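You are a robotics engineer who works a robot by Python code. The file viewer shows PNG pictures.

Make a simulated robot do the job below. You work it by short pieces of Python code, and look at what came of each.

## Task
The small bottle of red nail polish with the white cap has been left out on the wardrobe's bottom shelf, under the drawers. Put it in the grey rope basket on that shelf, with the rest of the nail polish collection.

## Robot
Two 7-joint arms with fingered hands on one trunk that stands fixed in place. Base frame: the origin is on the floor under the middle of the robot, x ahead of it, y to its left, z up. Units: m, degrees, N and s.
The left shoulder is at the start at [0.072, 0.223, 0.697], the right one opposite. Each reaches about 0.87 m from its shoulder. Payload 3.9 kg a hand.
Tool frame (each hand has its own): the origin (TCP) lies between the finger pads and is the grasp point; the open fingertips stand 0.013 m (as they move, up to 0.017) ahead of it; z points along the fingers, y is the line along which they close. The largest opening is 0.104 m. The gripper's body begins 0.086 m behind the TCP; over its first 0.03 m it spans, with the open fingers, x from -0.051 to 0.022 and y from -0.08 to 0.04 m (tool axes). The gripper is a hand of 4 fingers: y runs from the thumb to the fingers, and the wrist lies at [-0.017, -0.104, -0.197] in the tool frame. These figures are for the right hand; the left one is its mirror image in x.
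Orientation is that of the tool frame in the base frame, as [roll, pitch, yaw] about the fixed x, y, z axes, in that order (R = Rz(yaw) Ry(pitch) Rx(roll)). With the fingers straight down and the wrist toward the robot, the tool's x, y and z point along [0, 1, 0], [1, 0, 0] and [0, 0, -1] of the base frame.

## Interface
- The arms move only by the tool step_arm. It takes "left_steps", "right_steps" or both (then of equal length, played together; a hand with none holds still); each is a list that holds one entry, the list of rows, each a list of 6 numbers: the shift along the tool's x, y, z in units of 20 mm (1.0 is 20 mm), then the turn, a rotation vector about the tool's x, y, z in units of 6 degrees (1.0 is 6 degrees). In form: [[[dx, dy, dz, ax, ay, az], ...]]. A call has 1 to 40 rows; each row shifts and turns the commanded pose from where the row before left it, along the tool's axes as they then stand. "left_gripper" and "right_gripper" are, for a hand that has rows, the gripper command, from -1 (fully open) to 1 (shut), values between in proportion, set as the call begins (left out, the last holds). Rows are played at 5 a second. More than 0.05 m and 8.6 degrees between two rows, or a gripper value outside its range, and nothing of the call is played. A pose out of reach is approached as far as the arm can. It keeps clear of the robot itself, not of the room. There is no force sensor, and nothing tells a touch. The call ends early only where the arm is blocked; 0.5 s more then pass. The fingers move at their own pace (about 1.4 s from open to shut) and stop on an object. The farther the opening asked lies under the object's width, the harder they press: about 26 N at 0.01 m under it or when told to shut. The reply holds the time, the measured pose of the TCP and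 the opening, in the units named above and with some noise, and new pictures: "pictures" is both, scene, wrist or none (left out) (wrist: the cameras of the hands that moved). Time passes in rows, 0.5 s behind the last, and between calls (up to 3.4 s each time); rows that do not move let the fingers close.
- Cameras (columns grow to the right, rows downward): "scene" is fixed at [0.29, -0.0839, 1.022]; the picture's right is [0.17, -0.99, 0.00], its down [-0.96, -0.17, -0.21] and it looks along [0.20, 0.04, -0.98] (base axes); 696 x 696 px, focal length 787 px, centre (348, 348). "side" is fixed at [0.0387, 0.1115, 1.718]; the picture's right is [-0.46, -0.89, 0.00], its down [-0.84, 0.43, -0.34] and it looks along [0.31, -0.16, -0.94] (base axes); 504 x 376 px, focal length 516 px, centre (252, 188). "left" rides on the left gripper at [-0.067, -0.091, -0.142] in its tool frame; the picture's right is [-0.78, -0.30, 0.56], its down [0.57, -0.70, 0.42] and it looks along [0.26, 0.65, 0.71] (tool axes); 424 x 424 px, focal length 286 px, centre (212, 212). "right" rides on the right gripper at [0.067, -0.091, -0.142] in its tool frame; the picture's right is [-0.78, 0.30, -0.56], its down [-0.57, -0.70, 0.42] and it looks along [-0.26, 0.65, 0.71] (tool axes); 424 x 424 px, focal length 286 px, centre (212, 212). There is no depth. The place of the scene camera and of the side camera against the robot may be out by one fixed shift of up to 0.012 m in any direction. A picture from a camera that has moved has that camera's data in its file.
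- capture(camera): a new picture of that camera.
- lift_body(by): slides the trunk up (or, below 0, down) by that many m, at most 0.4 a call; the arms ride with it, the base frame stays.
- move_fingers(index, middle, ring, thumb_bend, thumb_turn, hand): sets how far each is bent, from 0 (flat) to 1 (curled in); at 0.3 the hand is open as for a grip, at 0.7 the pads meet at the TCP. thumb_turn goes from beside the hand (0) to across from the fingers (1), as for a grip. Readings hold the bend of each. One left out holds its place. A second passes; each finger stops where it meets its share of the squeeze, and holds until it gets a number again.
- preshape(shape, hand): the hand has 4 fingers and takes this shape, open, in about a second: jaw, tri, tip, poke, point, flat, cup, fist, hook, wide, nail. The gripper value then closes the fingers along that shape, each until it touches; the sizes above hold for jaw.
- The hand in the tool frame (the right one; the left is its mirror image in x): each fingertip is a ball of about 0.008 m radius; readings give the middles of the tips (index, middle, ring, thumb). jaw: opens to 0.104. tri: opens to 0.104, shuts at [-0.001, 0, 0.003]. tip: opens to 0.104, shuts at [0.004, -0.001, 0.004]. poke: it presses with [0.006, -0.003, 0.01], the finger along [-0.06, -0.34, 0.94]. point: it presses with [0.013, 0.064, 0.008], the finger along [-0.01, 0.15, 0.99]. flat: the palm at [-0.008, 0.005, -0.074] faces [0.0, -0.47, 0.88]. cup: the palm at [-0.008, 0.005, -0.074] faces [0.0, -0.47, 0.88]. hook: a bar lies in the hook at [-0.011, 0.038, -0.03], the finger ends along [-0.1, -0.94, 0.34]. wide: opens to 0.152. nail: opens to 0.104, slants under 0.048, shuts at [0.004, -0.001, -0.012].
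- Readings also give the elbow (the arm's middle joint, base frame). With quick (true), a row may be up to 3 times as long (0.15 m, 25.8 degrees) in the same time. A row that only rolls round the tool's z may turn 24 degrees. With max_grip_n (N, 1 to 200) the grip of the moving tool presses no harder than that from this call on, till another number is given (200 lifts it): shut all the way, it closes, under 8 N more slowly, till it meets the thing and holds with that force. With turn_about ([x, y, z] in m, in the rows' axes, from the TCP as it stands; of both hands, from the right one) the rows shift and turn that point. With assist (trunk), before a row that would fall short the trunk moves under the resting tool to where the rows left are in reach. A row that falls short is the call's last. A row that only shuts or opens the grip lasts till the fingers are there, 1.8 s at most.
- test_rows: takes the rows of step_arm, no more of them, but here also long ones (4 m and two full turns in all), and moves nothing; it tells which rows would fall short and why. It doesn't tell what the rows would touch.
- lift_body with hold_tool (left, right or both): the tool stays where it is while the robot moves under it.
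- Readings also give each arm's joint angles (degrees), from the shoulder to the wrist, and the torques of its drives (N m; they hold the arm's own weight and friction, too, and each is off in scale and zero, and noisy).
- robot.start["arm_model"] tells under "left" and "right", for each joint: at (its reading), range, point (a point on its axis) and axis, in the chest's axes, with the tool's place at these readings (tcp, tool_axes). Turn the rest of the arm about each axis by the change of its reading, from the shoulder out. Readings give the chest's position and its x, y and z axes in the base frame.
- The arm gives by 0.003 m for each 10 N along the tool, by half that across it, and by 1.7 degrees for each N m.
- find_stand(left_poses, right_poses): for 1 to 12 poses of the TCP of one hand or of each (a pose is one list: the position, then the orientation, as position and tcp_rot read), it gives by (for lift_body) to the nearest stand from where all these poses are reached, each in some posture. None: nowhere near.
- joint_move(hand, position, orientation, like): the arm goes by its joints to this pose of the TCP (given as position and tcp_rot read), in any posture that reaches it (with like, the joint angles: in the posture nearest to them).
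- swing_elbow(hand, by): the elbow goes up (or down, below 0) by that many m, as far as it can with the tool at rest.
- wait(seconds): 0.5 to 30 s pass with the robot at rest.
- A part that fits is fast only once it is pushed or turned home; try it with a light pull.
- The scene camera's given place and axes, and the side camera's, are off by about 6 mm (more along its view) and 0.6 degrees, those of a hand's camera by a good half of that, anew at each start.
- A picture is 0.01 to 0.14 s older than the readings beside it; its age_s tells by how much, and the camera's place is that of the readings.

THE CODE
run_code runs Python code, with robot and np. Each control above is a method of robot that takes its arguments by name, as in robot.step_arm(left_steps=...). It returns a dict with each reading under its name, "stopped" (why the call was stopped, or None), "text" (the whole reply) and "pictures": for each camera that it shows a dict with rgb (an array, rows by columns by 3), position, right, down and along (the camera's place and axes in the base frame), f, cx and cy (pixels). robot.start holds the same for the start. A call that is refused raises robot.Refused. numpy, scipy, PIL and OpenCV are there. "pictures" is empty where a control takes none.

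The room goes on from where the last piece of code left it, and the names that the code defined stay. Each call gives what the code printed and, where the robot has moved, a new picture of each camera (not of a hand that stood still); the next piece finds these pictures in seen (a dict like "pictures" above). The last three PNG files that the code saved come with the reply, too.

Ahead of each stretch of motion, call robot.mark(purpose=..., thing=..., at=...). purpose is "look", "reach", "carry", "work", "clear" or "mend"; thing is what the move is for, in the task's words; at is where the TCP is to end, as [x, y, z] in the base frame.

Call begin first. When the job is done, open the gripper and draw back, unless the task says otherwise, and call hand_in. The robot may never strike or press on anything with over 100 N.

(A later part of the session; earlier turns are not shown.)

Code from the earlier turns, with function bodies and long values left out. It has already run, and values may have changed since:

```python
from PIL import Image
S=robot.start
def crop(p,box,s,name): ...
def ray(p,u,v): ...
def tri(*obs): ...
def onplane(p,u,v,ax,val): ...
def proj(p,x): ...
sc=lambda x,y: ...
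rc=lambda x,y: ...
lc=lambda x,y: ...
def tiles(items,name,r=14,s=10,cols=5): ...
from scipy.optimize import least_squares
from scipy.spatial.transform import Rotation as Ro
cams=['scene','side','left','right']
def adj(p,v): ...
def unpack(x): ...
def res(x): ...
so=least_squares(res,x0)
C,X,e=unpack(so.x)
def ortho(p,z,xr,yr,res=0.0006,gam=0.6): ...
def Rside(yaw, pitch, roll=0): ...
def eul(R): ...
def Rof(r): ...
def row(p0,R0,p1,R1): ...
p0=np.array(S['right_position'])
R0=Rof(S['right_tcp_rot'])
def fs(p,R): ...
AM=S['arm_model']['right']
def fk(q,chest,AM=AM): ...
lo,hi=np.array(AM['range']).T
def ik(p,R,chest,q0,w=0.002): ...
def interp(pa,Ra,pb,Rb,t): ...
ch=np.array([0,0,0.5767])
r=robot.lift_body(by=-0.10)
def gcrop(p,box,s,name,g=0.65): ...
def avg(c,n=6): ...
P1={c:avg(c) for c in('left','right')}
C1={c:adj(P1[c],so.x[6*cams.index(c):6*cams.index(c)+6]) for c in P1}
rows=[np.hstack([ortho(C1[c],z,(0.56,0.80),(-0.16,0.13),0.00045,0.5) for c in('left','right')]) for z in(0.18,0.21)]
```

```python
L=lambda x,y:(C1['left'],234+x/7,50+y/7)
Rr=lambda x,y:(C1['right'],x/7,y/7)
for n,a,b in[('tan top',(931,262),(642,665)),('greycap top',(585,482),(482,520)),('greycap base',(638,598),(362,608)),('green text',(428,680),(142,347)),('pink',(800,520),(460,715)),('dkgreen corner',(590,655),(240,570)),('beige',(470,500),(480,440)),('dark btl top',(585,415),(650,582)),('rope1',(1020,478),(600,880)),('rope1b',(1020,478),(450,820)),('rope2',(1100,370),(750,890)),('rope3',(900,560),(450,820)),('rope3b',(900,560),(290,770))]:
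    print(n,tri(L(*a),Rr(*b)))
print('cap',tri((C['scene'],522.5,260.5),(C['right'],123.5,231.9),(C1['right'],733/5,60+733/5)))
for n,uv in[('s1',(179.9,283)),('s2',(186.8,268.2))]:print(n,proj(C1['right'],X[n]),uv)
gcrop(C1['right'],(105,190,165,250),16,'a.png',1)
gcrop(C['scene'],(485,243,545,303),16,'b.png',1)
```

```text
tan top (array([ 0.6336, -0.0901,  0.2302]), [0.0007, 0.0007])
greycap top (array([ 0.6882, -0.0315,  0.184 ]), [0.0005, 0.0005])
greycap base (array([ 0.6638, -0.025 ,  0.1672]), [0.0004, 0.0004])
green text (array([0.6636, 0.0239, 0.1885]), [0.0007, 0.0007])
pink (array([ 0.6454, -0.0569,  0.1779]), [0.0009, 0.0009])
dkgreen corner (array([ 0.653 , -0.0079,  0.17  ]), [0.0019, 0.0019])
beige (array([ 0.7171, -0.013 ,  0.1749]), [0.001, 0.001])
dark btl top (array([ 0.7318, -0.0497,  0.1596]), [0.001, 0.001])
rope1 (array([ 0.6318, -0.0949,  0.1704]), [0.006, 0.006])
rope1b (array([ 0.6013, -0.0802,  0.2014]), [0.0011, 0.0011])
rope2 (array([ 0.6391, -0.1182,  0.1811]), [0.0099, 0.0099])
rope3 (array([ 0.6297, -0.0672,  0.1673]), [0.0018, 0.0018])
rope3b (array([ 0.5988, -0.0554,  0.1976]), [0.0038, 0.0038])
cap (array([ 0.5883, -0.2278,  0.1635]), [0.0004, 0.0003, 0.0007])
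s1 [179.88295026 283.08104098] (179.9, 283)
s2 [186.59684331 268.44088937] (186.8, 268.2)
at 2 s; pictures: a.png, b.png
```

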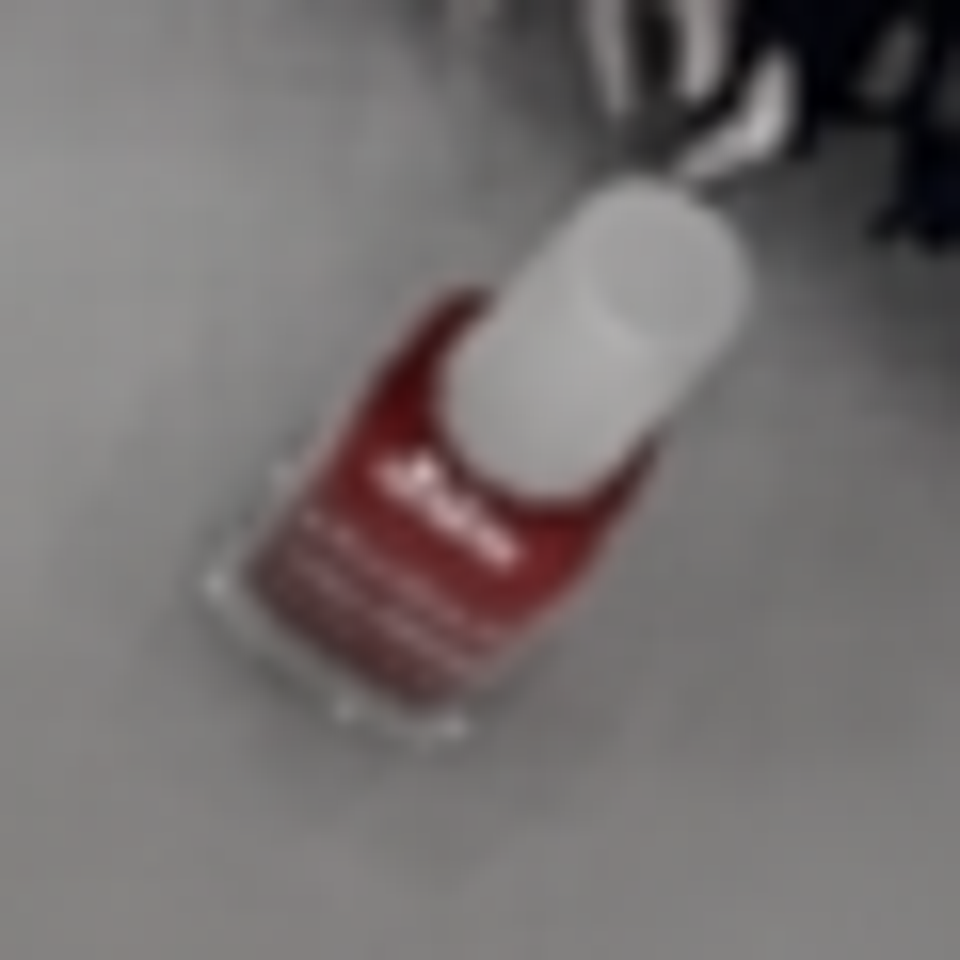

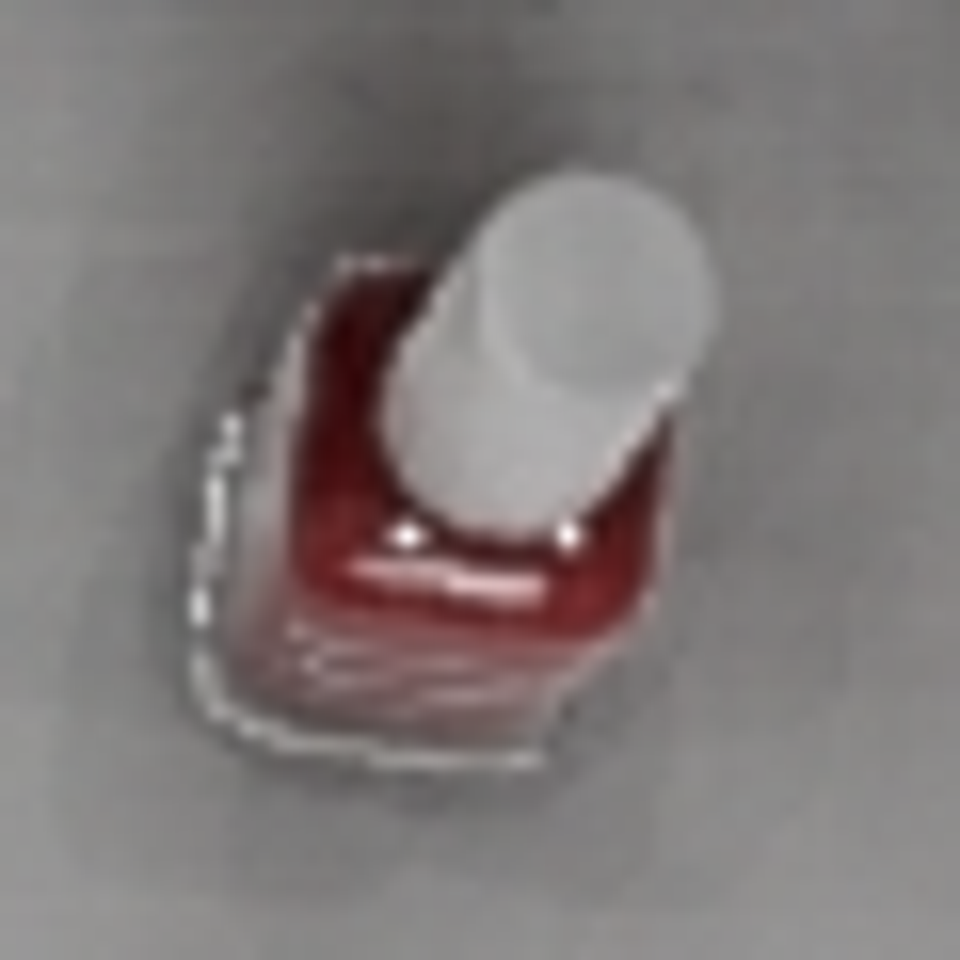

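```python
ch=np.array(r['chest position']);qnow=np.array(r['right_joint angles'])
pc=np.array(r['right_position']);Rc=Rof(r['right_tcp_rot'])
import itertools
box=np.array([[x,y,z] for x in(-0.051,0.025) for y in np.linspace(-0.069,0.066,4) for z in np.linspace(-0.129,-0.02,4)])
camc=np.array([0.067,-0.091,-0.142])-0.012*np.array([-0.26,0.65,0.71])
def ddraw(pts):
    dx=0.54-pts[:,0];dz=0.351-pts[:,2]
    return np.where((dx>0)&(dz>0),np.hypot(dx,dz),np.maximum(dx,dz))
def clear(p,R,q):
    pts=fk(q,ch)[2];W=p+R@np.array([-0.017,-0.104,-0.197])
    arm=np.array([pts[4]+(W-pts[4])*t for t in np.linspace(0,1,6)])
    neck=np.array([W+(p+R@np.array([-0.017,-0.03,-0.1])-W)*t for t in np.linspace(0,1,4)])
    w6=np.array([pts[5],2*W-pts[5]])
    return dict(hand=ddraw(p+box@R.T).min(),cam=ddraw((p+R@camc)[None]).min()-0.028,neck=ddraw(neck).min()-0.04,wrist=ddraw(w6).min()-0.045,arm=ddraw(arm).min()-0.045)
from scipy.interpolate import CubicSpline
from scipy.spatial.transform import RotationSpline
def path(way,n,ease=True):
    ps=np.array([w[0] for w in way],float);Rs=Ro.from_matrix(np.array([w[1] for w in way]))
    d=[max(np.linalg.norm(ps[i+1]-ps[i]),(Rs[i].inv()*Rs[i+1]).magnitude()*0.2) for i in range(len(ps)-1)]
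    s=np.r_[0,np.cumsum(d)]/sum(d)
    t=np.linspace(0,1,n+1)
    if ease:t=0.5*t+0.5*(3*t*t-2*t**3)
    cs=CubicSpline(s,ps,bc_type='natural');rs=RotationSpline(s,Rs)
    return [(cs(u),rs(u).as_matrix()) for u in t]
def rowsof(pp):return [row(*a,*b) for a,b in zip(pp[:-1],pp[1:])]
def report(pp,q,every=2):
    for i,(p,R) in enumerate(pp):
        q,er=ik(p,R,ch,q)
        if i%every==0 or i==len(pp)-1:print(i,p.round(3),q.round(0),round(er,2),{k:round(float(v),3) for k,v in clear(p,R,q).items()})
    return q
for yaw,pit in[(30,55),(20,50)]:
    Rg=Rside(yaw,pit);G=np.array([0.586,-0.229,0.152]);pre=G-0.055*np.array([np.cos(np.radians(yaw)),np.sin(np.radians(yaw)),0])+[0,0,0.025]
    Rp=Rside(30,30,-35)
    p1=path([(pc,Rc),(pre,Rg)],12);p2=path([(pre,Rg),(G,Rg)],4)
    p3=path([(G,Rg),(G+[-0.015,0,0.03],Rside(yaw,pit-8,-5)),([0.535,-0.17,0.265],Rside(30,25,-25)),([0.585,-0.06,0.28],Rside(30,15,-35)),([0.655,-0.04,0.25],Rside(30,20,-35)),([0.675,-0.045,0.215],Rp)],16)
    q=report(p1,qnow,3);q=report(p2,q);q=report(p3,q)
    print(robot.test_rows(right_steps=[rowsof(p1)+rowsof(p2)+rowsof(p3)])['text'])
```

```text
0 [ 0.429 -0.262  0.367] [  -1.   -1.   -1.  144.   -1. -106.    0.] 0.0 {'hand': 0.045, 'cam': 0.182, 'neck': 0.101, 'wrist': 0.17, 'arm': 0.17}
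3 [ 0.451 -0.261  0.328] [ -7.  -6.  -3. 139.  -7. -92.   9.] 0.0 {'hand': 0.021, 'cam': 0.155, 'neck': 0.089, 'wrist': 0.164, 'arm': 0.164}
6 [ 0.483 -0.259  0.272] [-12. -15.  -2. 129. -15. -72.  23.] 0.0 {'hand': 0.008, 'cam': 0.115, 'neck': 0.072, 'wrist': 0.152, 'arm': 0.152}
9 [ 0.516 -0.258  0.216] [-13. -23.   1. 116. -25. -54.  43.] 0.0 {'hand': 0.015, 'cam': 0.075, 'neck': 0.069, 'wrist': 0.135, 'arm': 0.135}
12 [ 0.538 -0.256  0.177] [-11. -23.   3. 105. -34. -44.  65.] 0.0 {'hand': 0.056, 'cam': 0.049, 'neck': 0.088, 'wrist': 0.12, 'arm': 0.12}
0 [ 0.538 -0.256  0.177] [-11. -23.   3. 105. -34. -44.  65.] 0.0 {'hand': 0.056, 'cam': 0.049, 'neck': 0.088, 'wrist': 0.12, 'arm': 0.12}
2 [ 0.562 -0.243  0.164] [ -6. -23.   4.  98. -37. -43.  69.] 0.0 {'hand': 0.066, 'cam': 0.029, 'neck': 0.081, 'wrist': 0.099, 'arm': 0.099}
4 [ 0.586 -0.229  0.152] [ -2. -23.   6.  91. -41. -41.  74.] 0.0 {'hand': 0.079, 'cam': 0.017, 'neck': 0.075, 'wrist': 0.08, 'arm': 0.08}
0 [ 0.586 -0.229  0.152] [ -2. -23.   6.  91. -41. -41.  74.] 0.0 {'hand': 0.079, 'cam': 0.017, 'neck': 0.075, 'wrist': 0.08, 'arm': 0.08}
2 [ 0.572 -0.229  0.181] [-10. -20.   1. 100. -33. -34.  70.] 0.0 {'hand': 0.055, 'cam': 0.044, 'neck': 0.082, 'wrist': 0.112, 'arm': 0.112}
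4 [ 0.551 -0.215  0.221] [-19. -16.  -6. 108. -27. -22.  68.] 0.0 {'hand': 0.035, 'cam': 0.097, 'neck': 0.081, 'wrist': 0.154, 'arm': 0.154}
6 [ 0.536 -0.178  0.26 ] [-26. -17. -11. 109. -28.  -5.  66.] 0.0 {'hand': 0.022, 'cam': 0.142, 'neck': 0.085, 'wrist': 0.185, 'arm': 0.185}
8 [ 0.542 -0.121  0.281] [-27. -23. -14. 105. -27.   9.  56.] 0.0 {'hand': 0.007, 'cam': 0.152, 'neck': 0.077, 'wrist': 0.185, 'arm': 0.185}
10 [ 0.574 -0.069  0.282] [-20. -23. -17. 100.   4.  11.  23.] 0.0 {'hand': -0.002, 'cam': 0.126, 'neck': 0.057, 'wrist': 0.159, 'arm': 0.159}
12 [ 0.624 -0.043  0.27 ] [ -8. -23. -13.  91.  22.  12.   6.] 0.0 {'hand': -0.009, 'cam': 0.082, 'neck': 0.046, 'wrist': 0.123, 'arm': 0.123}
14 [ 0.66  -0.041  0.244] [  0. -23.  -4.  89.  59.   4. -33.] 0.02 {'hand': 0.005, 'cam': 0.051, 'neck': 0.059, 'wrist': 0.098, 'arm': 0.098}
16 [ 0.675 -0.045  0.215] [  6.  -5. -11.  86. 121.  15. -79.] 0.0 {'hand': 0.021, 'cam': 0.043, 'neck': 0.069, 'wrist': 0.085, 'arm': 0.085}
right hand would fall short: row 12, 13, 14, 15, 16, 23, 24, 25, 26, 27, 28, 29, 30 (row 12: the arm would meet the robot's body; short by 0.011 m and 4.0 degrees; another posture of the arm reaches the last pose; with assist the robot looks for a place from which the rows are in reach)
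right fingertips at the last pose, as now bent (base frame): [[0.717, -0.069, 0.251], [0.717, -0.085, 0.235], [0.713, -0.104, 0.22], [0.637, -0.011, 0.184]]
0 [ 0.429 -0.262  0.367] [  -1.   -1.   -1.  144.   -1. -106.    0.] 0.0 {'hand': 0.045, 'cam': 0.182, 'neck': 0.101, 'wrist': 0.17, 'arm': 0.17}
3 [ 0.45  -0.259  0.328] [ -8.  -7.  -4. 140.  -9. -90.  10.] 0.0 {'hand': 0.022, 'cam': 0.157, 'neck': 0.093, 'wrist': 0.169, 'arm': 0.169}
6 [ 0.481 -0.255  0.272] [-16. -18.  -5. 129. -20. -67.  28.] 0.0 {'hand': 0.013, 'cam': 0.118, 'neck': 0.08, 'wrist': 0.162, 'arm': 0.162}
9 [ 0.513 -0.251  0.216] [-17. -23.  -4. 115. -35. -48.  59.] 0.0 {'hand': 0.036, 'cam': 0.078, 'neck': 0.081, 'wrist': 0.146, 'arm': 0.146}
12 [ 0.534 -0.248  0.177] [-15. -23.  -2. 102. -49. -41.  90.] 0.0 {'hand': 0.073, 'cam': 0.053, 'neck': 0.1, 'wrist': 0.13, 'arm': 0.131}
0 [ 0.534 -0.248  0.177] [-15. -23.  -2. 102. -49. -41.  90.] 0.0 {'hand': 0.073, 'cam': 0.053, 'neck': 0.1, 'wrist': 0.13, 'arm': 0.131}
2 [ 0.56  -0.238  0.164] [ -9. -23.   1.  95. -52. -40.  94.] 0.0 {'hand': 0.074, 'cam': 0.032, 'neck': 0.092, 'wrist': 0.109, 'arm': 0.109}
4 [ 0.586 -0.229  0.152] [ -4. -22.   3.  88. -55. -39.  99.] 0.0 {'hand': 0.084, 'cam': 0.02, 'neck': 0.085, 'wrist': 0.089, 'arm': 0.089}
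0 [ 0.586 -0.229  0.152] [ -4. -22.   3.  88. -55. -39.  99.] 0.0 {'hand': 0.084, 'cam': 0.02, 'neck': 0.085, 'wrist': 0.089, 'arm': 0.089}
2 [ 0.572 -0.229  0.181] [-12. -21.  -0.  95. -56. -30. 100.] 0.0 {'hand': 0.063, 'cam': 0.046, 'neck': 0.092, 'wrist': 0.121, 'arm': 0.122}
4 [ 0.551 -0.216  0.221] [-21. -17.  -5. 102. -56. -16. 100.] 0.0 {'hand': 0.05, 'cam': 0.097, 'neck': 0.089, 'wrist': 0.16, 'arm': 0.161}
6 [ 0.536 -0.18   0.259] [-26. -17.  -7. 105. -58.   0.  97.] 0.0 {'hand': 0.023, 'cam': 0.142, 'neck': 0.086, 'wrist': 0.185, 'arm': 0.185}
8 [ 0.542 -0.123  0.28 ] [-27. -23. -12. 103. -40.  10.  69.] 0.0 {'hand': 0.005, 'cam': 0.152, 'neck': 0.076, 'wrist': 0.183, 'arm': 0.183}
10 [ 0.574 -0.069  0.282] [-20. -23. -17. 100.   3.  11.  24.] 0.0 {'hand': -0.002, 'cam': 0.127, 'neck': 0.057, 'wrist': 0.16, 'arm': 0.16}
12 [ 0.624 -0.043  0.27 ] [ -8. -23. -13.  91.  22.  13.   6.] 0.0 {'hand': -0.009, 'cam': 0.082, 'neck': 0.046, 'wrist': 0.124, 'arm': 0.124}
14 [ 0.66  -0.041  0.244] [  0. -23.  -4.  89.  59.   4. -32.] 0.02 {'hand': 0.005, 'cam': 0.052, 'neck': 0.059, 'wrist': 0.098, 'arm': 0.098}
16 [ 0.675 -0.045  0.215] [  6.  -5. -11.  86. 121.  15. -79.] 0.0 {'hand': 0.021, 'cam': 0.043, 'neck': 0.069, 'wrist': 0.085, 'arm': 0.085}
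right hand would fall short: row 11, 12, 13, 14, 15, 16, 25, 26, 27, 28, 32 (row 11: the arm would meet the robot's body; short by 0.013 m and 5.0 degrees; another posture of the arm reaches the last pose; with assist the robot looks for a place from which the rows are in reach)
right fingertips at the last pose, as now bent (base frame): [[0.718, -0.069, 0.251], [0.718, -0.085, 0.235], [0.713, -0.104, 0.22], [0.637, -0.011, 0.184]]
at 2 s; pictures: scene, side
```

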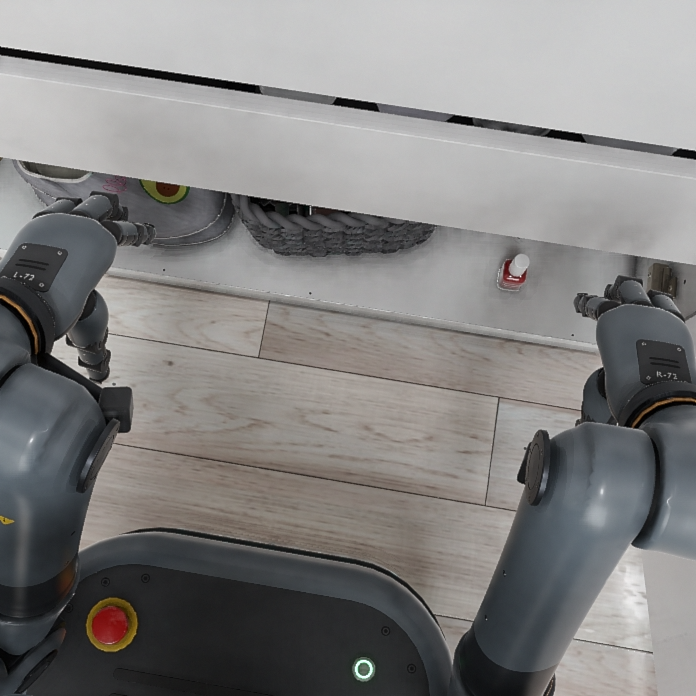

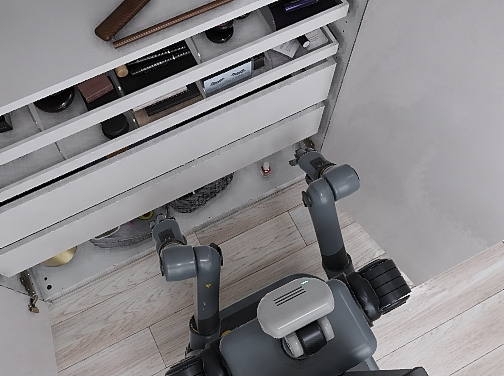

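```python
def test(rows):
    t=robot.test_rows(right_steps=[rows])['text'].split('\n')[0];return t[:170]
G=np.array([0.586,-0.229,0.152])
for pit in(40,50):
  for yaw in(0,15,30,45,60):
    Rg=Rside(yaw,pit);pre=G-0.045*np.array([np.cos(np.radians(yaw)),np.sin(np.radians(yaw)),0])+[0,0,0.03]
    for mid in([0.47,-0.26,0.26],[0.47,-0.30,0.27]):
        Rm=interp(pc,Rc,pre,Rg,0.6)[1]
        p1=path([(pc,Rc),(mid,Rm),(pre,Rg)],12);p2=path([(pre,Rg),(G,Rg)],4)
        print(pit,yaw,mid,test(rowsof(p1)+rowsof(p2)))
```

```text
40 0 [0.47, -0.26, 0.26] right hand would fall short: row 10, 11, 12, 13, 14, 15, 16 (row 10: the arm would meet the robot's body; short by 0.022 m and 8.0 degrees; another posture of the arm rea
40 0 [0.47, -0.3, 0.27] right hand would fall short: row 10, 11, 12, 13, 14, 15, 16 (row 10: the arm would meet the robot's body; short by 0.017 m and 5.0 degrees; another posture of the arm rea
40 15 [0.47, -0.26, 0.26] right hand would fall short: row 10, 11, 12, 13, 14, 15, 16 (row 10: the arm would meet the robot's body; short by 0.011 m and 4.0 degrees; another posture of the arm rea
40 15 [0.47, -0.3, 0.27] right hand would fall short: row 10, 11, 12, 13, 14, 15, 16 (row 10: the arm would meet the robot's body; short by 0.008 m and 2.0 degrees; another posture of the arm rea
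40 30 [0.47, -0.26, 0.26] right hand would fall short: row 11, 12, 13, 14, 15, 16 (row 11: the arm would meet the robot's body; short by 0.009 m and 2.0 degrees; another posture of the arm reaches
40 30 [0.47, -0.3, 0.27] right hand would fall short: row 11, 12, 13, 14, 15, 16 (row 11: the arm would meet the robot's body; short by 0.011 m and 2.0 degrees; another posture of the arm reaches
40 45 [0.47, -0.26, 0.26] right hand would fall short: row 13 (row 13: the arm would meet the robot's body; short by 0.007 m and 0.0 degrees; another posture of the arm reaches the last pose; with
40 45 [0.47, -0.3, 0.27] right hand would fall short: row 13 (row 13: the arm would meet the robot's body; short by 0.01 m and 0.0 degrees; another posture of the arm reaches the last pose; with 
40 60 [0.47, -0.26, 0.26] every row is in reach
40 60 [0.47, -0.3, 0.27] every row is in reach
50 0 [0.47, -0.26, 0.26] right hand would fall short: row 10 (row 10: the arm would meet the robot's body; short by 0.012 m and 4.0 degrees; another posture of the arm reaches the last pose; with
50 0 [0.47, -0.3, 0.27] right hand would fall short: row 11, 12, 13, 14, 15, 16 (row 11: the arm would meet the robot's body; short by 0.026 m and 7.0 degrees; another posture of the arm reaches
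50 15 [0.47, -0.26, 0.26] right hand would fall short: row 11 (row 11: the arm would meet the robot's body; short by 0.018 m and 5.0 degrees; another posture of the arm reaches the last pose; with
50 15 [0.47, -0.3, 0.27] right hand would fall short: row 11 (row 11: the arm would meet the robot's body; short by 0.006 m and 1.0 degrees; another posture of the arm reaches the last pose; with
50 30 [0.47, -0.26, 0.26] right hand would fall short: row 12, 13, 14, 15, 16 (row 12: the arm would meet the robot's body; short by 0.014 m and 3.0 degrees; another posture of the arm reaches the
50 30 [0.47, -0.3, 0.27] right hand would fall short: row 12, 13, 14, 15, 16 (row 12: the arm would meet the robot's body; short by 0.014 m and 3.0 degrees; another posture of the arm reaches the
50 45 [0.47, -0.26, 0.26] every row is in reach
50 45 [0.47, -0.3, 0.27] right hand would fall short: row 15 (row 15: the arm would meet the robot's body; short by 0.008 m and 0.0 degrees; another posture of the arm reaches the last pose; with
50 60 [0.47, -0.26, 0.26] every row is in reach
50 60 [0.47, -0.3, 0.27] every row is in reach
at 2 s; pictures: scene, side
```

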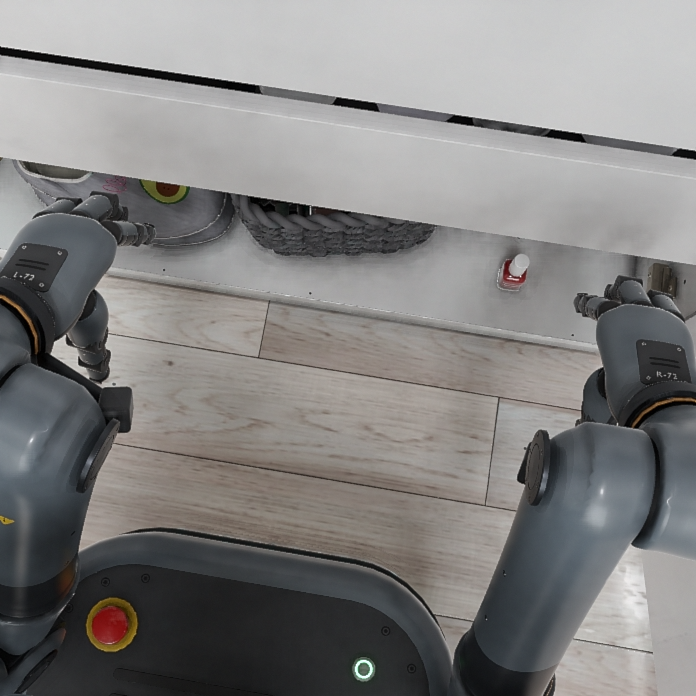

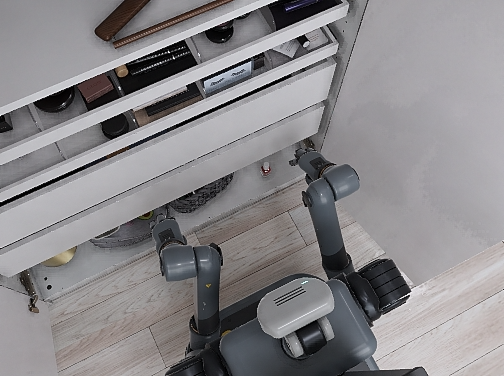

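```python
print('housing end',onplane(C['side'],359,178,2,0.563))
def uv(yaw):return np.array([np.cos(np.radians(yaw)),np.sin(np.radians(yaw)),0])
for yaw in(45,55):
    Rg=Rside(yaw,50);pre=G-0.04*uv(yaw)+[0,0,0.035]
    Rm=interp(pc,Rc,pre,Rg,0.55)[1]
    p1=path([(pc,Rc),([0.465,-0.255,0.255],Rm),(pre,Rg)],11);p2=path([(pre,Rg),(G,Rg)],4)
    q=report(p1+p2[1:],qnow,3)
    for py,pp_,pr in[(10,25,-30),(20,25,-30),(30,25,-30),(10,25,0),(25,25,0),(15,20,-15),(40,25,-30)]:
        p3=path([(G,Rg),(G+[-0.01,0.0,0.035],Rside(yaw-5,42,pr*0.1)),([0.555,-0.17,0.255],Rside((yaw+py)/2,22,pr*0.5)),([0.60,-0.06,0.275],Rside(py,12,pr*0.7)),([0.655,-0.03,0.26],Rside(py,pp_-8,pr*0.9)),([0.67,-0.025,0.23],Rside(py,pp_,pr))],18)
        print(yaw,py,pp_,pr,test(rowsof(p1)+rowsof(p2)+rowsof(p3)))
```

```text
housing end [ 0.3123 -0.3208  0.563 ]
0 [ 0.429 -0.262  0.367] [  -1.   -1.   -1.  144.   -1. -106.    0.] 0.0 {'hand': 0.045, 'cam': 0.182, 'neck': 0.101, 'wrist': 0.17, 'arm': 0.17}
3 [ 0.44  -0.258  0.313] [-11.  -9.  -2. 140.  -4. -89.   7.] 0.0 {'hand': 0.035, 'cam': 0.169, 'neck': 0.101, 'wrist': 0.177, 'arm': 0.177}
6 [ 0.472 -0.255  0.246] [-16. -18.   2. 130.  -4. -68.  16.] 0.0 {'hand': 0.023, 'cam': 0.136, 'neck': 0.087, 'wrist': 0.169, 'arm': 0.169}
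9 [ 0.529 -0.256  0.203] [ -9. -23.  10. 115.  -4. -54.  26.] 0.0 {'hand': 0.027, 'cam': 0.082, 'neck': 0.072, 'wrist': 0.131, 'arm': 0.131}
12 [ 0.563 -0.252  0.18 ] [ -4. -23.  13. 106.  -5. -46.  34.] 0.0 {'hand': 0.056, 'cam': 0.05, 'neck': 0.077, 'wrist': 0.107, 'arm': 0.107}
15 [ 0.586 -0.229  0.152] [ -0. -23.  13.  97.  -9. -40.  38.] 0.0 {'hand': 0.084, 'cam': 0.039, 'neck': 0.085, 'wrist': 0.094, 'arm': 0.094}
45 10 25 -30 right hand would fall short: row 18, 23, 24, 25, 26, 27 (row 18: the arm would meet the robot's body; short by 0.008 m and 2.0 degrees; another posture of the arm reaches
45 20 25 -30 right hand would fall short: row 18, 24, 25, 26, 27 (row 18: the arm would meet the robot's body; short by 0.008 m and 2.0 degrees; another posture of the arm reaches the
45 30 25 -30 right hand would fall short: row 18, 23, 24, 25, 26, 27 (row 18: the arm would meet the robot's body; short by 0.008 m and 2.0 degrees; another posture of the arm reaches
45 10 25 0 right hand would fall short: row 19, 23, 24, 25, 26, 27 (row 19: the arm would meet the robot's body; short by 0.018 m and 5.0 degrees; another posture of the arm reaches
45 25 25 0 right hand would fall short: row 19, 24, 25, 26, 27 (row 19: the arm would meet the robot's body; short by 0.016 m and 4.0 degrees; another posture of the arm reaches the
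45 15 20 -15 right hand would fall short: row 19, 24, 25, 26, 27, 28, 29 (row 19: the arm would meet the robot's body; short by 0.018 m and 4.0 degrees; the last pose is in reach with
45 40 25 -30 right hand would fall short: row 18, 23, 24, 25, 26, 27 (row 18: the arm would meet the robot's body; short by 0.008 m and 2.0 degrees; another posture of the arm reaches
0 [ 0.429 -0.262  0.367] [  -1.   -1.   -1.  144.   -1. -106.    0.] 0.0 {'hand': 0.045, 'cam': 0.182, 'neck': 0.101, 'wrist': 0.17, 'arm': 0.17}
3 [ 0.44  -0.258  0.311] [-10.  -8.  -0. 140.  -1. -90.   5.] 0.0 {'hand': 0.035, 'cam': 0.17, 'neck': 0.099, 'wrist': 0.173, 'arm': 0.174}
6 [ 0.474 -0.255  0.245] [-13. -16.   6. 129.   4. -72.  11.] 0.0 {'hand': 0.017, 'cam': 0.138, 'neck': 0.081, 'wrist': 0.161, 'arm': 0.162}
9 [ 0.533 -0.259  0.202] [ -5. -18.  14. 115.   8. -60.  18.] 0.0 {'hand': 0.028, 'cam': 0.082, 'neck': 0.065, 'wrist': 0.12, 'arm': 0.12}
12 [ 0.568 -0.255  0.18 ] [ -0. -18.  17. 106.   9. -53.  21.] 0.0 {'hand': 0.056, 'cam': 0.051, 'neck': 0.069, 'wrist': 0.096, 'arm': 0.096}
15 [ 0.586 -0.229  0.152] [  2. -19.  17.  98.   6. -47.  22.] 0.0 {'hand': 0.084, 'cam': 0.043, 'neck': 0.081, 'wrist': 0.088, 'arm': 0.088}
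55 10 25 -30 right hand would fall short: row 20, 21, 22, 23, 24, 25, 26, 27, 28, 29, 30, 31, 32, 33 (row 20: the arm would meet the robot's body; short by 0.009 m and 2.0 degrees; an
55 20 25 -30 right hand would fall short: row 21, 22, 23, 24, 25, 26, 27, 28, 29, 30, 31, 32, 33 (row 21: the arm would meet the robot's body; short by 0.024 m and 6.0 degrees; anothe
55 30 25 -30 right hand would fall short: row 21, 22, 23, 24, 25, 26, 27, 28, 29, 30, 31, 32, 33 (row 21: the arm would meet the robot's body; short by 0.008 m and 2.0 degrees; anothe
55 10 25 0 right hand would fall short: row 20, 23, 24, 25, 26, 27 (row 20: the arm would meet the robot's body; short by 0.008 m and 2.0 degrees; another posture of the arm reaches
55 25 25 0 right hand would fall short: row 21, 24, 25, 26, 27 (row 21: the arm would meet the robot's body; short by 0.011 m and 2.0 degrees; another posture of the arm reaches the
55 15 20 -15 right hand would fall short: row 21, 22, 23, 24, 25, 26, 27, 28, 29, 30, 31, 32, 33 (row 21: the arm would meet the robot's body; short by 0.024 m and 6.0 degrees; the la
55 40 25 -30 right hand would fall short: row 23, 26, 27, 28, 29, 30, 31, 32, 33 (row 23: the arm would meet the robot's body; short by 0.022 m and 4.0 degrees; another posture of the
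at 2 s; pictures: scene, side
```

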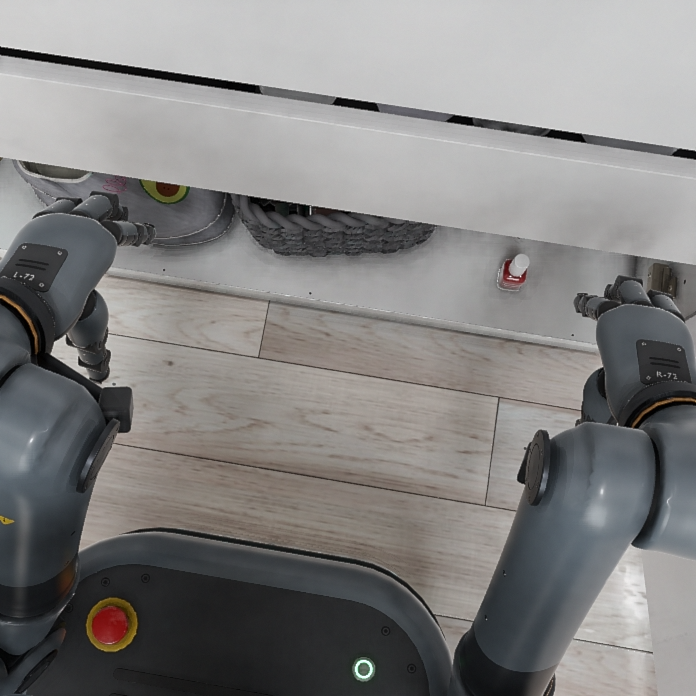

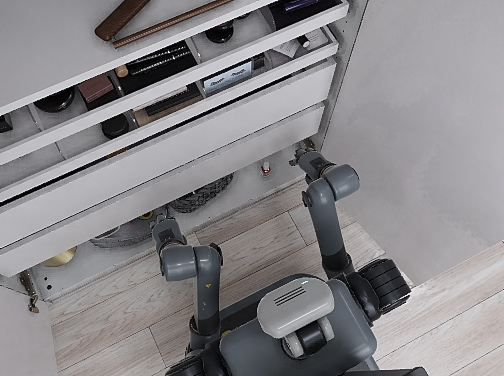

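```python
def ik_el(p,R,ey,q0):
    def f(q):
        a,b,pts=fk(q,ch)
        return np.r_[(a-p)*100,Ro.from_matrix(b.T@R).as_rotvec()*20,(pts[3][1]-ey)*20]
    return least_squares(f,np.clip(q0,lo+.1,hi-.1),bounds=(lo,hi)).x
def report(pp,q,every=2):
    for i,(p,R) in enumerate(pp):
        q,er=ik(p,R,ch,q)
        if i%every==0 or i==len(pp)-1:print(i,p.round(3),q.round(0),round(er,2),'el',fk(q,ch)[2][3].round(2),{k:round(float(v),3) for k,v in clear(p,R,q).items() if k in('hand','cam','neck')})
    return q
for yaw,pit,pre in[(25,48,[0.52,-0.26,0.19]),(35,48,[0.53,-0.265,0.19])]:
    Rg=Rside(yaw,pit);pre=np.array(pre)
    qp=ik_el(pre,Rg,-0.31,np.array([-10,10,-20,105,-60,-40,90.]))
    print('yaw',yaw,qp.round(1))
    for t in np.linspace(0,1,9):
        q=qnow+(qp-qnow)*t;p,R,pts=fk(q,ch)
        print(' ',p.round(3),'el',pts[3].round(2),'ymin',round(min((p+box@R.T)[:,1].min(),pts[5][1]-0.045),3),{k:round(float(v),3) for k,v in clear(p,R,q).items()})
    py,pp_,pr=15,25,-30
    p2=path([(pre,Rg),(G,Rg)],4)
    p3=path([(G,Rg),(G+[-0.01,0.0,0.035],Rside(yaw-2,42,pr*0.1)),([0.555,-0.17,0.255],Rside((yaw+py)/2,22,pr*0.5)),([0.60,-0.06,0.275],Rside(py,12,pr*0.7)),([0.655,-0.03,0.26],Rside(py,pp_-8,pr*0.9)),([0.67,-0.025,0.23],Rside(py,pp_,pr))],18)
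    report(p2+p3[1:],qp,2)
```

```text
yaw 25 [-15.9  19.9 -22.5 109.7 -33.1 -54.  118.3]
  [ 0.429 -0.264  0.367] el [ 0.1  -0.22  0.31] ymin -0.326 {'hand': 0.045, 'cam': 0.182, 'neck': 0.101, 'wrist': 0.17, 'arm': 0.17}
  [ 0.45  -0.266  0.349] el [ 0.09 -0.23  0.31] ymin -0.338 {'hand': 0.021, 'cam': 0.148, 'neck': 0.086, 'wrist': 0.155, 'arm': 0.156}
  [ 0.47  -0.269  0.329] el [ 0.08 -0.24  0.31] ymin -0.356 {'hand': 0.002, 'cam': 0.117, 'neck': 0.073, 'wrist': 0.143, 'arm': 0.144}
  [ 0.487 -0.271  0.308] el [ 0.07 -0.26  0.31] ymin -0.369 {'hand': -0.006, 'cam': 0.093, 'neck': 0.063, 'wrist': 0.135, 'arm': 0.135}
  [ 0.503 -0.273  0.287] el [ 0.05 -0.27  0.31] ymin -0.376 {'hand': -0.002, 'cam': 0.075, 'neck': 0.056, 'wrist': 0.13, 'arm': 0.13}
  [ 0.514 -0.274  0.265] el [ 0.04 -0.28  0.31] ymin -0.38 {'hand': 0.0, 'cam': 0.065, 'neck': 0.052, 'wrist': 0.128, 'arm': 0.128}
  [ 0.522 -0.272  0.242] el [ 0.03 -0.29  0.32] ymin -0.38 {'hand': 0.013, 'cam': 0.062, 'neck': 0.058, 'wrist': 0.131, 'arm': 0.131}
  [ 0.524 -0.267  0.217] el [ 0.02 -0.3   0.32] ymin -0.377 {'hand': 0.039, 'cam': 0.067, 'neck': 0.076, 'wrist': 0.138, 'arm': 0.138}
  [ 0.52 -0.26  0.19] el [ 0.01 -0.31  0.33] ymin -0.372 {'hand': 0.072, 'cam': 0.078, 'neck': 0.104, 'wrist': 0.151, 'arm': 0.152}
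0 [ 0.52 -0.26  0.19] [-16.  20. -22. 110. -33. -54. 118.] 0.0 el [ 0.01 -0.31  0.33] {'hand': 0.072, 'cam': 0.078, 'neck': 0.104}
2 [ 0.553 -0.244  0.171] [-10.  17. -23. 101. -35. -53. 120.] 0.0 el [ 0.05 -0.3   0.32] {'hand': 0.07, 'cam': 0.048, 'neck': 0.097}
4 [ 0.586 -0.229  0.152] [ -3.  15. -24.  91. -36. -51. 123.] 0.0 el [ 0.08 -0.28  0.31] {'hand': 0.086, 'cam': 0.029, 'neck': 0.091}
6 [ 0.579 -0.23   0.177] [ -6.  15. -24.  96. -40. -50. 126.] 0.0 el [ 0.06 -0.29  0.31] {'hand': 0.065, 'cam': 0.034, 'neck': 0.086}
8 [ 0.569 -0.221  0.209] [-10.  15. -24. 100. -49. -45. 133.] 0.0 el [ 0.04 -0.29  0.31] {'hand': 0.047, 'cam': 0.061, 'neck': 0.079}
10 [ 0.558 -0.193  0.241] [-13.  16. -26. 100. -68. -41. 150.] 0.0 el [ 0.02 -0.29  0.32] {'hand': 0.04, 'cam': 0.097, 'neck': 0.079}
12 [ 0.555 -0.15   0.263] [-11.  17. -31.  97. -85. -45. 166.] 0.0 el [ 0.04 -0.29  0.32] {'hand': 0.029, 'cam': 0.118, 'neck': 0.08}
14 [ 0.568 -0.103  0.273] [ -5.  11. -35.  89. -93. -52. 172.] 0.0 el [ 0.07 -0.26  0.31] {'hand': 0.021, 'cam': 0.111, 'neck': 0.071}
16 [ 0.596 -0.063  0.275] [  5.   9. -41.  79. -90. -60. 172.] 0.15 el [ 0.12 -0.25  0.31] {'hand': 0.014, 'cam': 0.083, 'neck': 0.055}
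18 [ 0.634 -0.039  0.272] [ 13.   5. -40.  68. -90. -61. 172.] 0.0 el [ 0.16 -0.23  0.32] {'hand': 0.003, 'cam': 0.048, 'neck': 0.044}
20 [ 0.66  -0.028  0.254] [ 17.   3. -39.  62. -88. -58. 167.] 0.0 el [ 0.18 -0.21  0.33] {'hand': 0.006, 'cam': 0.027, 'neck': 0.053}
22 [ 0.67  -0.025  0.23 ] [ 19.   1. -38.  58. -85. -55. 162.] 0.0 el [ 0.19 -0.21  0.33] {'hand': 0.017, 'cam': 0.027, 'neck': 0.064}
yaw 35 [-16.3  19.4 -17.4 110.1 -21.9 -45.3 102.4]
  [ 0.429 -0.264  0.367] el [ 0.1  -0.22  0.31] ymin -0.326 {'hand': 0.045, 'cam': 0.182, 'neck': 0.101, 'wrist': 0.17, 'arm': 0.17}
  [ 0.453 -0.266  0.349] el [ 0.09 -0.23  0.31] ymin -0.336 {'hand': 0.019, 'cam': 0.15, 'neck': 0.084, 'wrist': 0.155, 'arm': 0.155}
  [ 0.475 -0.268  0.33 ] el [ 0.08 -0.24  0.31] ymin -0.353 {'hand': -0.003, 'cam': 0.122, 'neck': 0.069, 'wrist': 0.143, 'arm': 0.143}
  [ 0.495 -0.271  0.31 ] el [ 0.07 -0.26  0.31] ymin -0.366 {'hand': -0.014, 'cam': 0.099, 'neck': 0.057, 'wrist': 0.134, 'arm': 0.134}
  [ 0.511 -0.272  0.288] el [ 0.05 -0.27  0.31] ymin -0.376 {'hand': -0.013, 'cam': 0.082, 'neck': 0.048, 'wrist': 0.128, 'arm': 0.128}
  [ 0.523 -0.273  0.266] el [ 0.04 -0.28  0.31] ymin -0.383 {'hand': -0.014, 'cam': 0.071, 'neck': 0.043, 'wrist': 0.126, 'arm': 0.126}
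  [ 0.531 -0.272  0.242] el [ 0.03 -0.29  0.32] ymin -0.388 {'hand': 0.005, 'cam': 0.067, 'neck': 0.049, 'wrist': 0.127, 'arm': 0.127}
  [ 0.533 -0.269  0.217] el [ 0.02 -0.3   0.32] ymin -0.39 {'hand': 0.019, 'cam': 0.07, 'neck': 0.067, 'wrist': 0.133, 'arm': 0.133}
  [ 0.53  -0.265  0.19 ] el [ 0.01 -0.31  0.33] ymin -0.39 {'hand': 0.056, 'cam': 0.079, 'neck': 0.095, 'wrist': 0.145, 'arm': 0.145}
0 [ 0.53  -0.265  0.19 ] [-16.  19. -17. 110. -22. -45. 102.] 0.0 el [ 0.01 -0.31  0.33] {'hand': 0.056, 'cam': 0.079, 'neck': 0.095}
2 [ 0.558 -0.247  0.171] [-11.  16. -19. 102. -25. -44. 104.] 0.0 el [ 0.04 -0.29  0.32] {'hand': 0.067, 'cam': 0.053, 'neck': 0.094}
4 [ 0.586 -0.229  0.152] [ -5.  13. -19.  94. -28. -42. 107.] 0.0 el [ 0.07 -0.28  0.31] {'hand': 0.086, 'cam': 0.037, 'neck': 0.091}
6 [ 0.579 -0.23   0.177] [ -9.  13. -18.  98. -30. -39. 108.] 0.0 el [ 0.05 -0.28  0.31] {'hand': 0.065, 'cam': 0.044, 'neck': 0.086}
8 [ 0.569 -0.221  0.209] [-13.  10. -17. 102. -39. -32. 113.] 0.0 el [ 0.03 -0.26  0.31] {'hand': 0.041, 'cam': 0.07, 'neck': 0.077}
10 [ 0.558 -0.193  0.241] [-20.  -5. -11. 101. -67. -16. 126.] 0.0 el [ 0.   -0.19  0.32] {'hand': 0.036, 'cam': 0.104, 'neck': 0.078}
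12 [ 0.555 -0.15   0.263] [-17.   6. -20.  97. -98. -29. 168.] 0.0 el [ 0.01 -0.24  0.31] {'hand': 0.029, 'cam': 0.121, 'neck': 0.079}
14 [ 0.568 -0.103  0.273] [ -5.  13. -36.  90. -91. -52. 172.] 0.05 el [ 0.07 -0.27  0.31] {'hand': 0.021, 'cam': 0.112, 'neck': 0.071}
16 [ 0.596 -0.063  0.275] [  5.   9. -41.  79. -90. -60. 172.] 0.16 el [ 0.12 -0.25  0.31] {'hand': 0.014, 'cam': 0.083, 'neck': 0.055}
18 [ 0.634 -0.039  0.272] [ 13.   5. -41.  68. -90. -61. 172.] 0.0 el [ 0.16 -0.23  0.32] {'hand': 0.003, 'cam': 0.048, 'neck': 0.044}
20 [ 0.66  -0.028  0.254] [ 17.   3. -39.  62. -88. -58. 167.] 0.0 el [ 0.18 -0.21  0.33] {'hand': 0.006, 'cam': 0.027, 'neck': 0.053}
22 [ 0.67  -0.025  0.23 ] [ 19.   1. -38.  58. -85. -55. 162.] 0.0 el [ 0.19 -0.21  0.33] {'hand': 0.017, 'cam': 0.027, 'neck': 0.064}
at 2 s; pictures: none, as the robot has not moved
```

```python
import time,re
rng=np.random.default_rng(0);t0=time.time();out=[]
def build(v):
    yaw,pit,my,mt,mroll,cy,cr,py,pr=v
    Rg=Rside(yaw,pit);pre=G-0.04*uv(yaw)+[0,0,0.035]
    Rm=interp(pc,Rc,pre,Rg,mt)[1]@Ro.from_euler('z',mroll,degrees=True).as_matrix()
    p1=path([(pc,Rc),([0.465,my,0.255],Rm),(pre,Rg)],10);p2=path([(pre,Rg),(G,Rg)],3)
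    p3=path([(G,Rg),(G+[-0.002,0.0,0.035],Rside(yaw+(cy-yaw)*0.2,pit-8,cr*0.2)),([0.575,-0.17,0.262],Rside(cy,15,cr)),([0.60,-0.07,0.28],Rside((cy+py)/2,6,(cr+pr)/2)),([0.655,-0.03,0.26],Rside(py,15,pr)),([0.67,-0.025,0.23],Rside(py,25,pr))],18)
    return p1,p2,p3
while time.time()-t0<50 and len(out)<60:
    v=[rng.uniform(35,65),rng.uniform(48,56),rng.uniform(-0.28,-0.22),rng.uniform(0.1,0.9),rng.uniform(-15,15),rng.uniform(25,65),rng.uniform(-35,0),rng.uniform(15,40),rng.uniform(-35,-10)]
    a,b,c=build(v)
    try:t=test(rowsof(a)+rowsof(b)+rowsof(c))
    except robot.Refused as ex:t='refused '+str(ex)
    n=0 if t.startswith('every') else len(re.findall(r'\d+',t.split('(')[0]))
    out.append((n,np.round(v,2).tolist(),t[28:130]))
print(len(out))
for o in sorted(out)[:12]:print(o)
```

```text
60
(0, [56.5, 53.17, -0.24, 0.16, -7.61, 47.98, -21.2, 39.8, -11.91], '')
(0, [61.71, 49.82, -0.24, 0.17, 9.98, 56.48, -26.62, 36.91, -33.54], '')
(0, [63.05, 54.53, -0.28, 0.79, -13.99, 54.19, -28.85, 36.58, -21.46], '')
(1, [36.98, 54.73, -0.28, 0.38, -2.09, 63.64, -15.32, 21.47, -28.96], " row 12 (row 12: the arm would meet the robot's body; short by 0.01 m and 0.0 degrees; another posture")
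(1, [37.78, 52.63, -0.27, 0.75, -0.33, 64.55, -28.6, 39.08, -14.98], " row 12 (row 12: the arm would meet the robot's body; short by 0.011 m and 0.0 degrees; another postur")
(1, [47.2, 55.28, -0.28, 0.76, -2.54, 58.19, -34.65, 24.13, -33.03], " row 24 (row 24: the arm would meet the robot's body; short by 0.019 m and 3.0 degrees; another postur")
(1, [54.11, 50.16, -0.28, 0.11, 9.4, 61.51, -13.77, 33.24, -21.41], " row 24 (row 24: the arm would meet the robot's body; short by 0.008 m and 1.0 degrees; another postur")
(1, [54.58, 50.19, -0.24, 0.86, -11.2, 59.59, -32.92, 24.52, -24.26], " row 25 (row 25: the arm would meet the robot's body; short by 0.025 m and 6.0 degrees; another postur")
(1, [57.45, 48.69, -0.25, 0.42, -8.93, 62.52, -31.68, 15.12, -26.93], " row 26 (row 26: the arm would meet the robot's body; short by 0.016 m and 6.0 degrees; another postur")
(1, [61.31, 55.16, -0.28, 0.26, 4.09, 56.55, -13.77, 19.79, -32.06], " row 25 (row 25: the arm would meet the robot's body; short by 0.021 m and 6.0 degrees; another postur")
(2, [35.36, 51.86, -0.27, 0.88, 11.93, 63.43, -13.86, 27.88, -14.18], " row 12, 24 (row 12: the arm would meet the robot's body; short by 0.022 m and 0.0 degrees; another po")
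(2, [44.67, 54.37, -0.27, 0.39, -2.48, 46.66, -31.06, 25.17, -34.99], " row 21, 26 (row 21: the arm would meet the robot's body; short by 0.016 m and 5.0 degrees; another po")
at 2 s; pictures: scene, side
```

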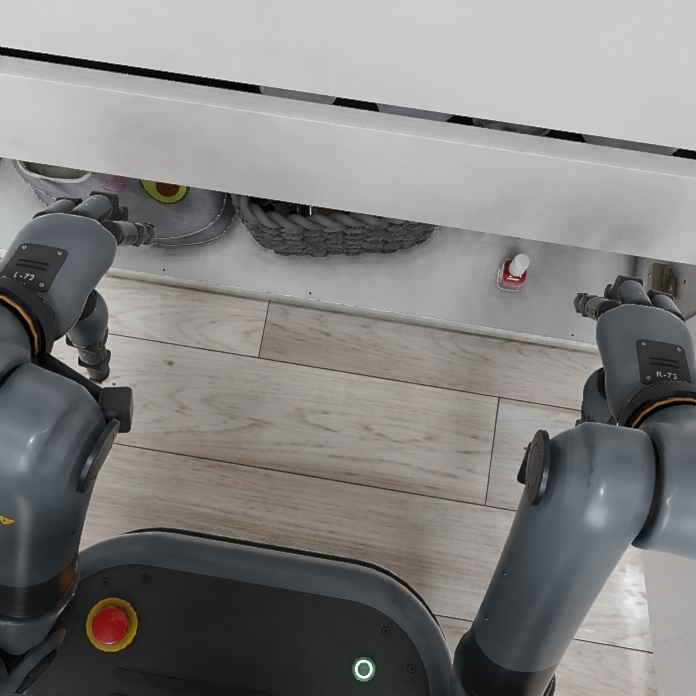

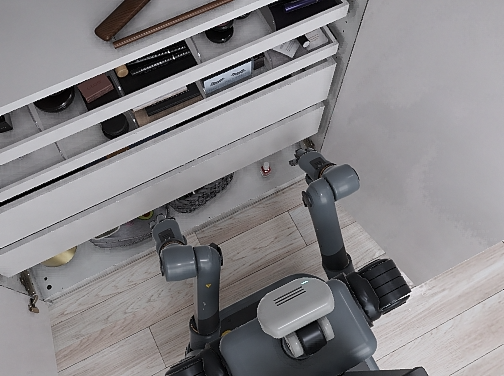

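```python
for yaw,pit,pre in[(35,55,[0.47,-0.24,0.20]),(35,55,[0.48,-0.24,0.185]),(30,55,[0.46,-0.24,0.20])]:
    Rg=Rside(yaw,pit);pre=np.array(pre)
    qp=ik_el(pre,Rg,-0.31,np.array([-10,10,-20,105,-60,-40,90.]))
    print('yaw',yaw,qp.round(1),robot.find_stand(right_poses=[list(pre)+eul(Rg)])['by'])
    for t in np.linspace(0,1,7):
        q=qnow+(qp-qnow)*t;p,R,pts=fk(q,ch)
        print(' ',p.round(3),'el',pts[3].round(2),'wr',pts[5].round(2),'ymin',round((p+box@R.T)[:,1].min(),3),{k:round(float(v),3) for k,v in clear(p,R,q).items() if k in('hand','cam')})
    report(path([(pre,Rg),(G,Rg)],4),qp)
```

```text
yaw 35 [-23.3  20.6 -23.1 120.9 -26.6 -56.2 101.1] 0.0
  [ 0.429 -0.264  0.367] el [ 0.1  -0.22  0.31] wr [ 0.32 -0.28  0.56] ymin -0.315 {'hand': 0.045, 'cam': 0.182}
  [ 0.448 -0.266  0.344] el [ 0.08 -0.24  0.31] wr [ 0.33 -0.27  0.54] ymin -0.339 {'hand': 0.023, 'cam': 0.15}
  [ 0.464 -0.267  0.319] el [ 0.06 -0.25  0.31] wr [ 0.34 -0.26  0.5 ] ymin -0.357 {'hand': 0.01, 'cam': 0.124}
  [ 0.476 -0.267  0.292] el [ 0.03 -0.27  0.31] wr [ 0.34 -0.25  0.47] ymin -0.367 {'hand': 0.008, 'cam': 0.108}
  [ 0.482 -0.262  0.263] el [ 0.01 -0.28  0.32] wr [ 0.34 -0.24  0.43] ymin -0.37 {'hand': 0.023, 'cam': 0.102}
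  [ 0.481 -0.254  0.233] el [-0.01 -0.3   0.33] wr [ 0.33 -0.23  0.39] ymin -0.368 {'hand': 0.043, 'cam': 0.107}
  [ 0.47 -0.24  0.2 ] el [-0.03 -0.31  0.34] wr [ 0.31 -0.23  0.35] ymin -0.36 {'hand': 0.082, 'cam': 0.122}
0 [ 0.47 -0.24  0.2 ] [-23.  21. -23. 121. -27. -56. 101.] 0.0 el [-0.03 -0.31  0.34] {'hand': 0.082, 'cam': 0.122, 'neck': 0.126}
2 [ 0.528 -0.234  0.176] [-13.  18. -23. 109. -25. -55. 102.] 0.0 el [ 0.03 -0.3   0.32] {'hand': 0.058, 'cam': 0.065, 'neck': 0.095}
4 [ 0.586 -0.229  0.152] [ -2.  16. -22.  94. -24. -52. 104.] 0.0 el [ 0.09 -0.29  0.31] {'hand': 0.079, 'cam': 0.021, 'neck': 0.075}
yaw 35 [-21.5  20.4 -23.2 117.  -27.  -54.5 102.6] 0.0
  [ 0.429 -0.264  0.367] el [ 0.1  -0.22  0.31] wr [ 0.32 -0.28  0.56] ymin -0.315 {'hand': 0.045, 'cam': 0.182}
  [ 0.451 -0.265  0.342] el [ 0.08 -0.24  0.31] wr [ 0.34 -0.27  0.53] ymin -0.339 {'hand': 0.02, 'cam': 0.146}
  [ 0.469 -0.266  0.315] el [ 0.06 -0.25  0.31] wr [ 0.35 -0.26  0.5 ] ymin -0.356 {'hand': 0.007, 'cam': 0.118}
  [ 0.483 -0.265  0.286] el [ 0.04 -0.27  0.31] wr [ 0.35 -0.25  0.46] ymin -0.366 {'hand': 0.001, 'cam': 0.1}
  [ 0.491 -0.261  0.254] el [ 0.02 -0.28  0.32] wr [ 0.35 -0.24  0.42] ymin -0.369 {'hand': 0.014, 'cam': 0.093}
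  [ 0.49  -0.253  0.221] el [ 0.   -0.3   0.32] wr [ 0.34 -0.23  0.38] ymin -0.367 {'hand': 0.042, 'cam': 0.097}
  [ 0.48  -0.24   0.185] el [-0.02 -0.31  0.33] wr [ 0.32 -0.23  0.34] ymin -0.36 {'hand': 0.08, 'cam': 0.112}
0 [ 0.48  -0.24   0.185] [-21.  20. -23. 117. -27. -54. 103.] 0.0 el [-0.02 -0.31  0.33] {'hand': 0.08, 'cam': 0.112, 'neck': 0.125}
2 [ 0.533 -0.234  0.168] [-12.  18. -23. 106. -25. -54. 103.] 0.0 el [ 0.03 -0.3   0.32] {'hand': 0.064, 'cam': 0.061, 'neck': 0.098}
4 [ 0.586 -0.229  0.152] [ -2.  16. -22.  95. -24. -52. 104.] 0.0 el [ 0.09 -0.29  0.32] {'hand': 0.079, 'cam': 0.021, 'neck': 0.075}
yaw 30 [-24.   20.9 -25.4 121.2 -31.7 -59.9 108.1] 0.0
  [ 0.429 -0.264  0.367] el [ 0.1  -0.22  0.31] wr [ 0.32 -0.28  0.56] ymin -0.315 {'hand': 0.045, 'cam': 0.182}
  [ 0.445 -0.266  0.343] el [ 0.08 -0.24  0.31] wr [ 0.33 -0.27  0.54] ymin -0.341 {'hand': 0.025, 'cam': 0.149}
  [ 0.459 -0.268  0.317] el [ 0.05 -0.25  0.31] wr [ 0.34 -0.26  0.51] ymin -0.359 {'hand': 0.015, 'cam': 0.123}
  [ 0.47  -0.268  0.29 ] el [ 0.03 -0.27  0.31] wr [ 0.34 -0.24  0.47] ymin -0.368 {'hand': 0.015, 'cam': 0.107}
  [ 0.474 -0.264  0.262] el [ 0.01 -0.28  0.32] wr [ 0.33 -0.23  0.43] ymin -0.369 {'hand': 0.032, 'cam': 0.102}
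  [ 0.472 -0.255  0.232] el [-0.01 -0.3   0.33] wr [ 0.32 -0.22  0.39] ymin -0.365 {'hand': 0.055, 'cam': 0.108}
  [ 0.46 -0.24  0.2 ] el [-0.03 -0.31  0.34] wr [ 0.3  -0.21  0.35] ymin -0.355 {'hand': 0.097, 'cam': 0.126}
0 [ 0.46 -0.24  0.2 ] [-24.  21. -25. 121. -32. -60. 108.] 0.0 el [-0.03 -0.31  0.34] {'hand': 0.097, 'cam': 0.126, 'neck': 0.135}
2 [ 0.523 -0.234  0.176] [-12.  18. -25. 108. -29. -59. 109.] 0.0 el [ 0.03 -0.3   0.32] {'hand': 0.063, 'cam': 0.064, 'neck': 0.099}
4 [ 0.586 -0.229  0.152] [ -1.  16. -24.  93. -28. -56. 111.] 0.0 el [ 0.09 -0.29  0.31] {'hand': 0.079, 'cam': 0.017, 'neck': 0.075}
at 2 s; pictures: scene, side
```

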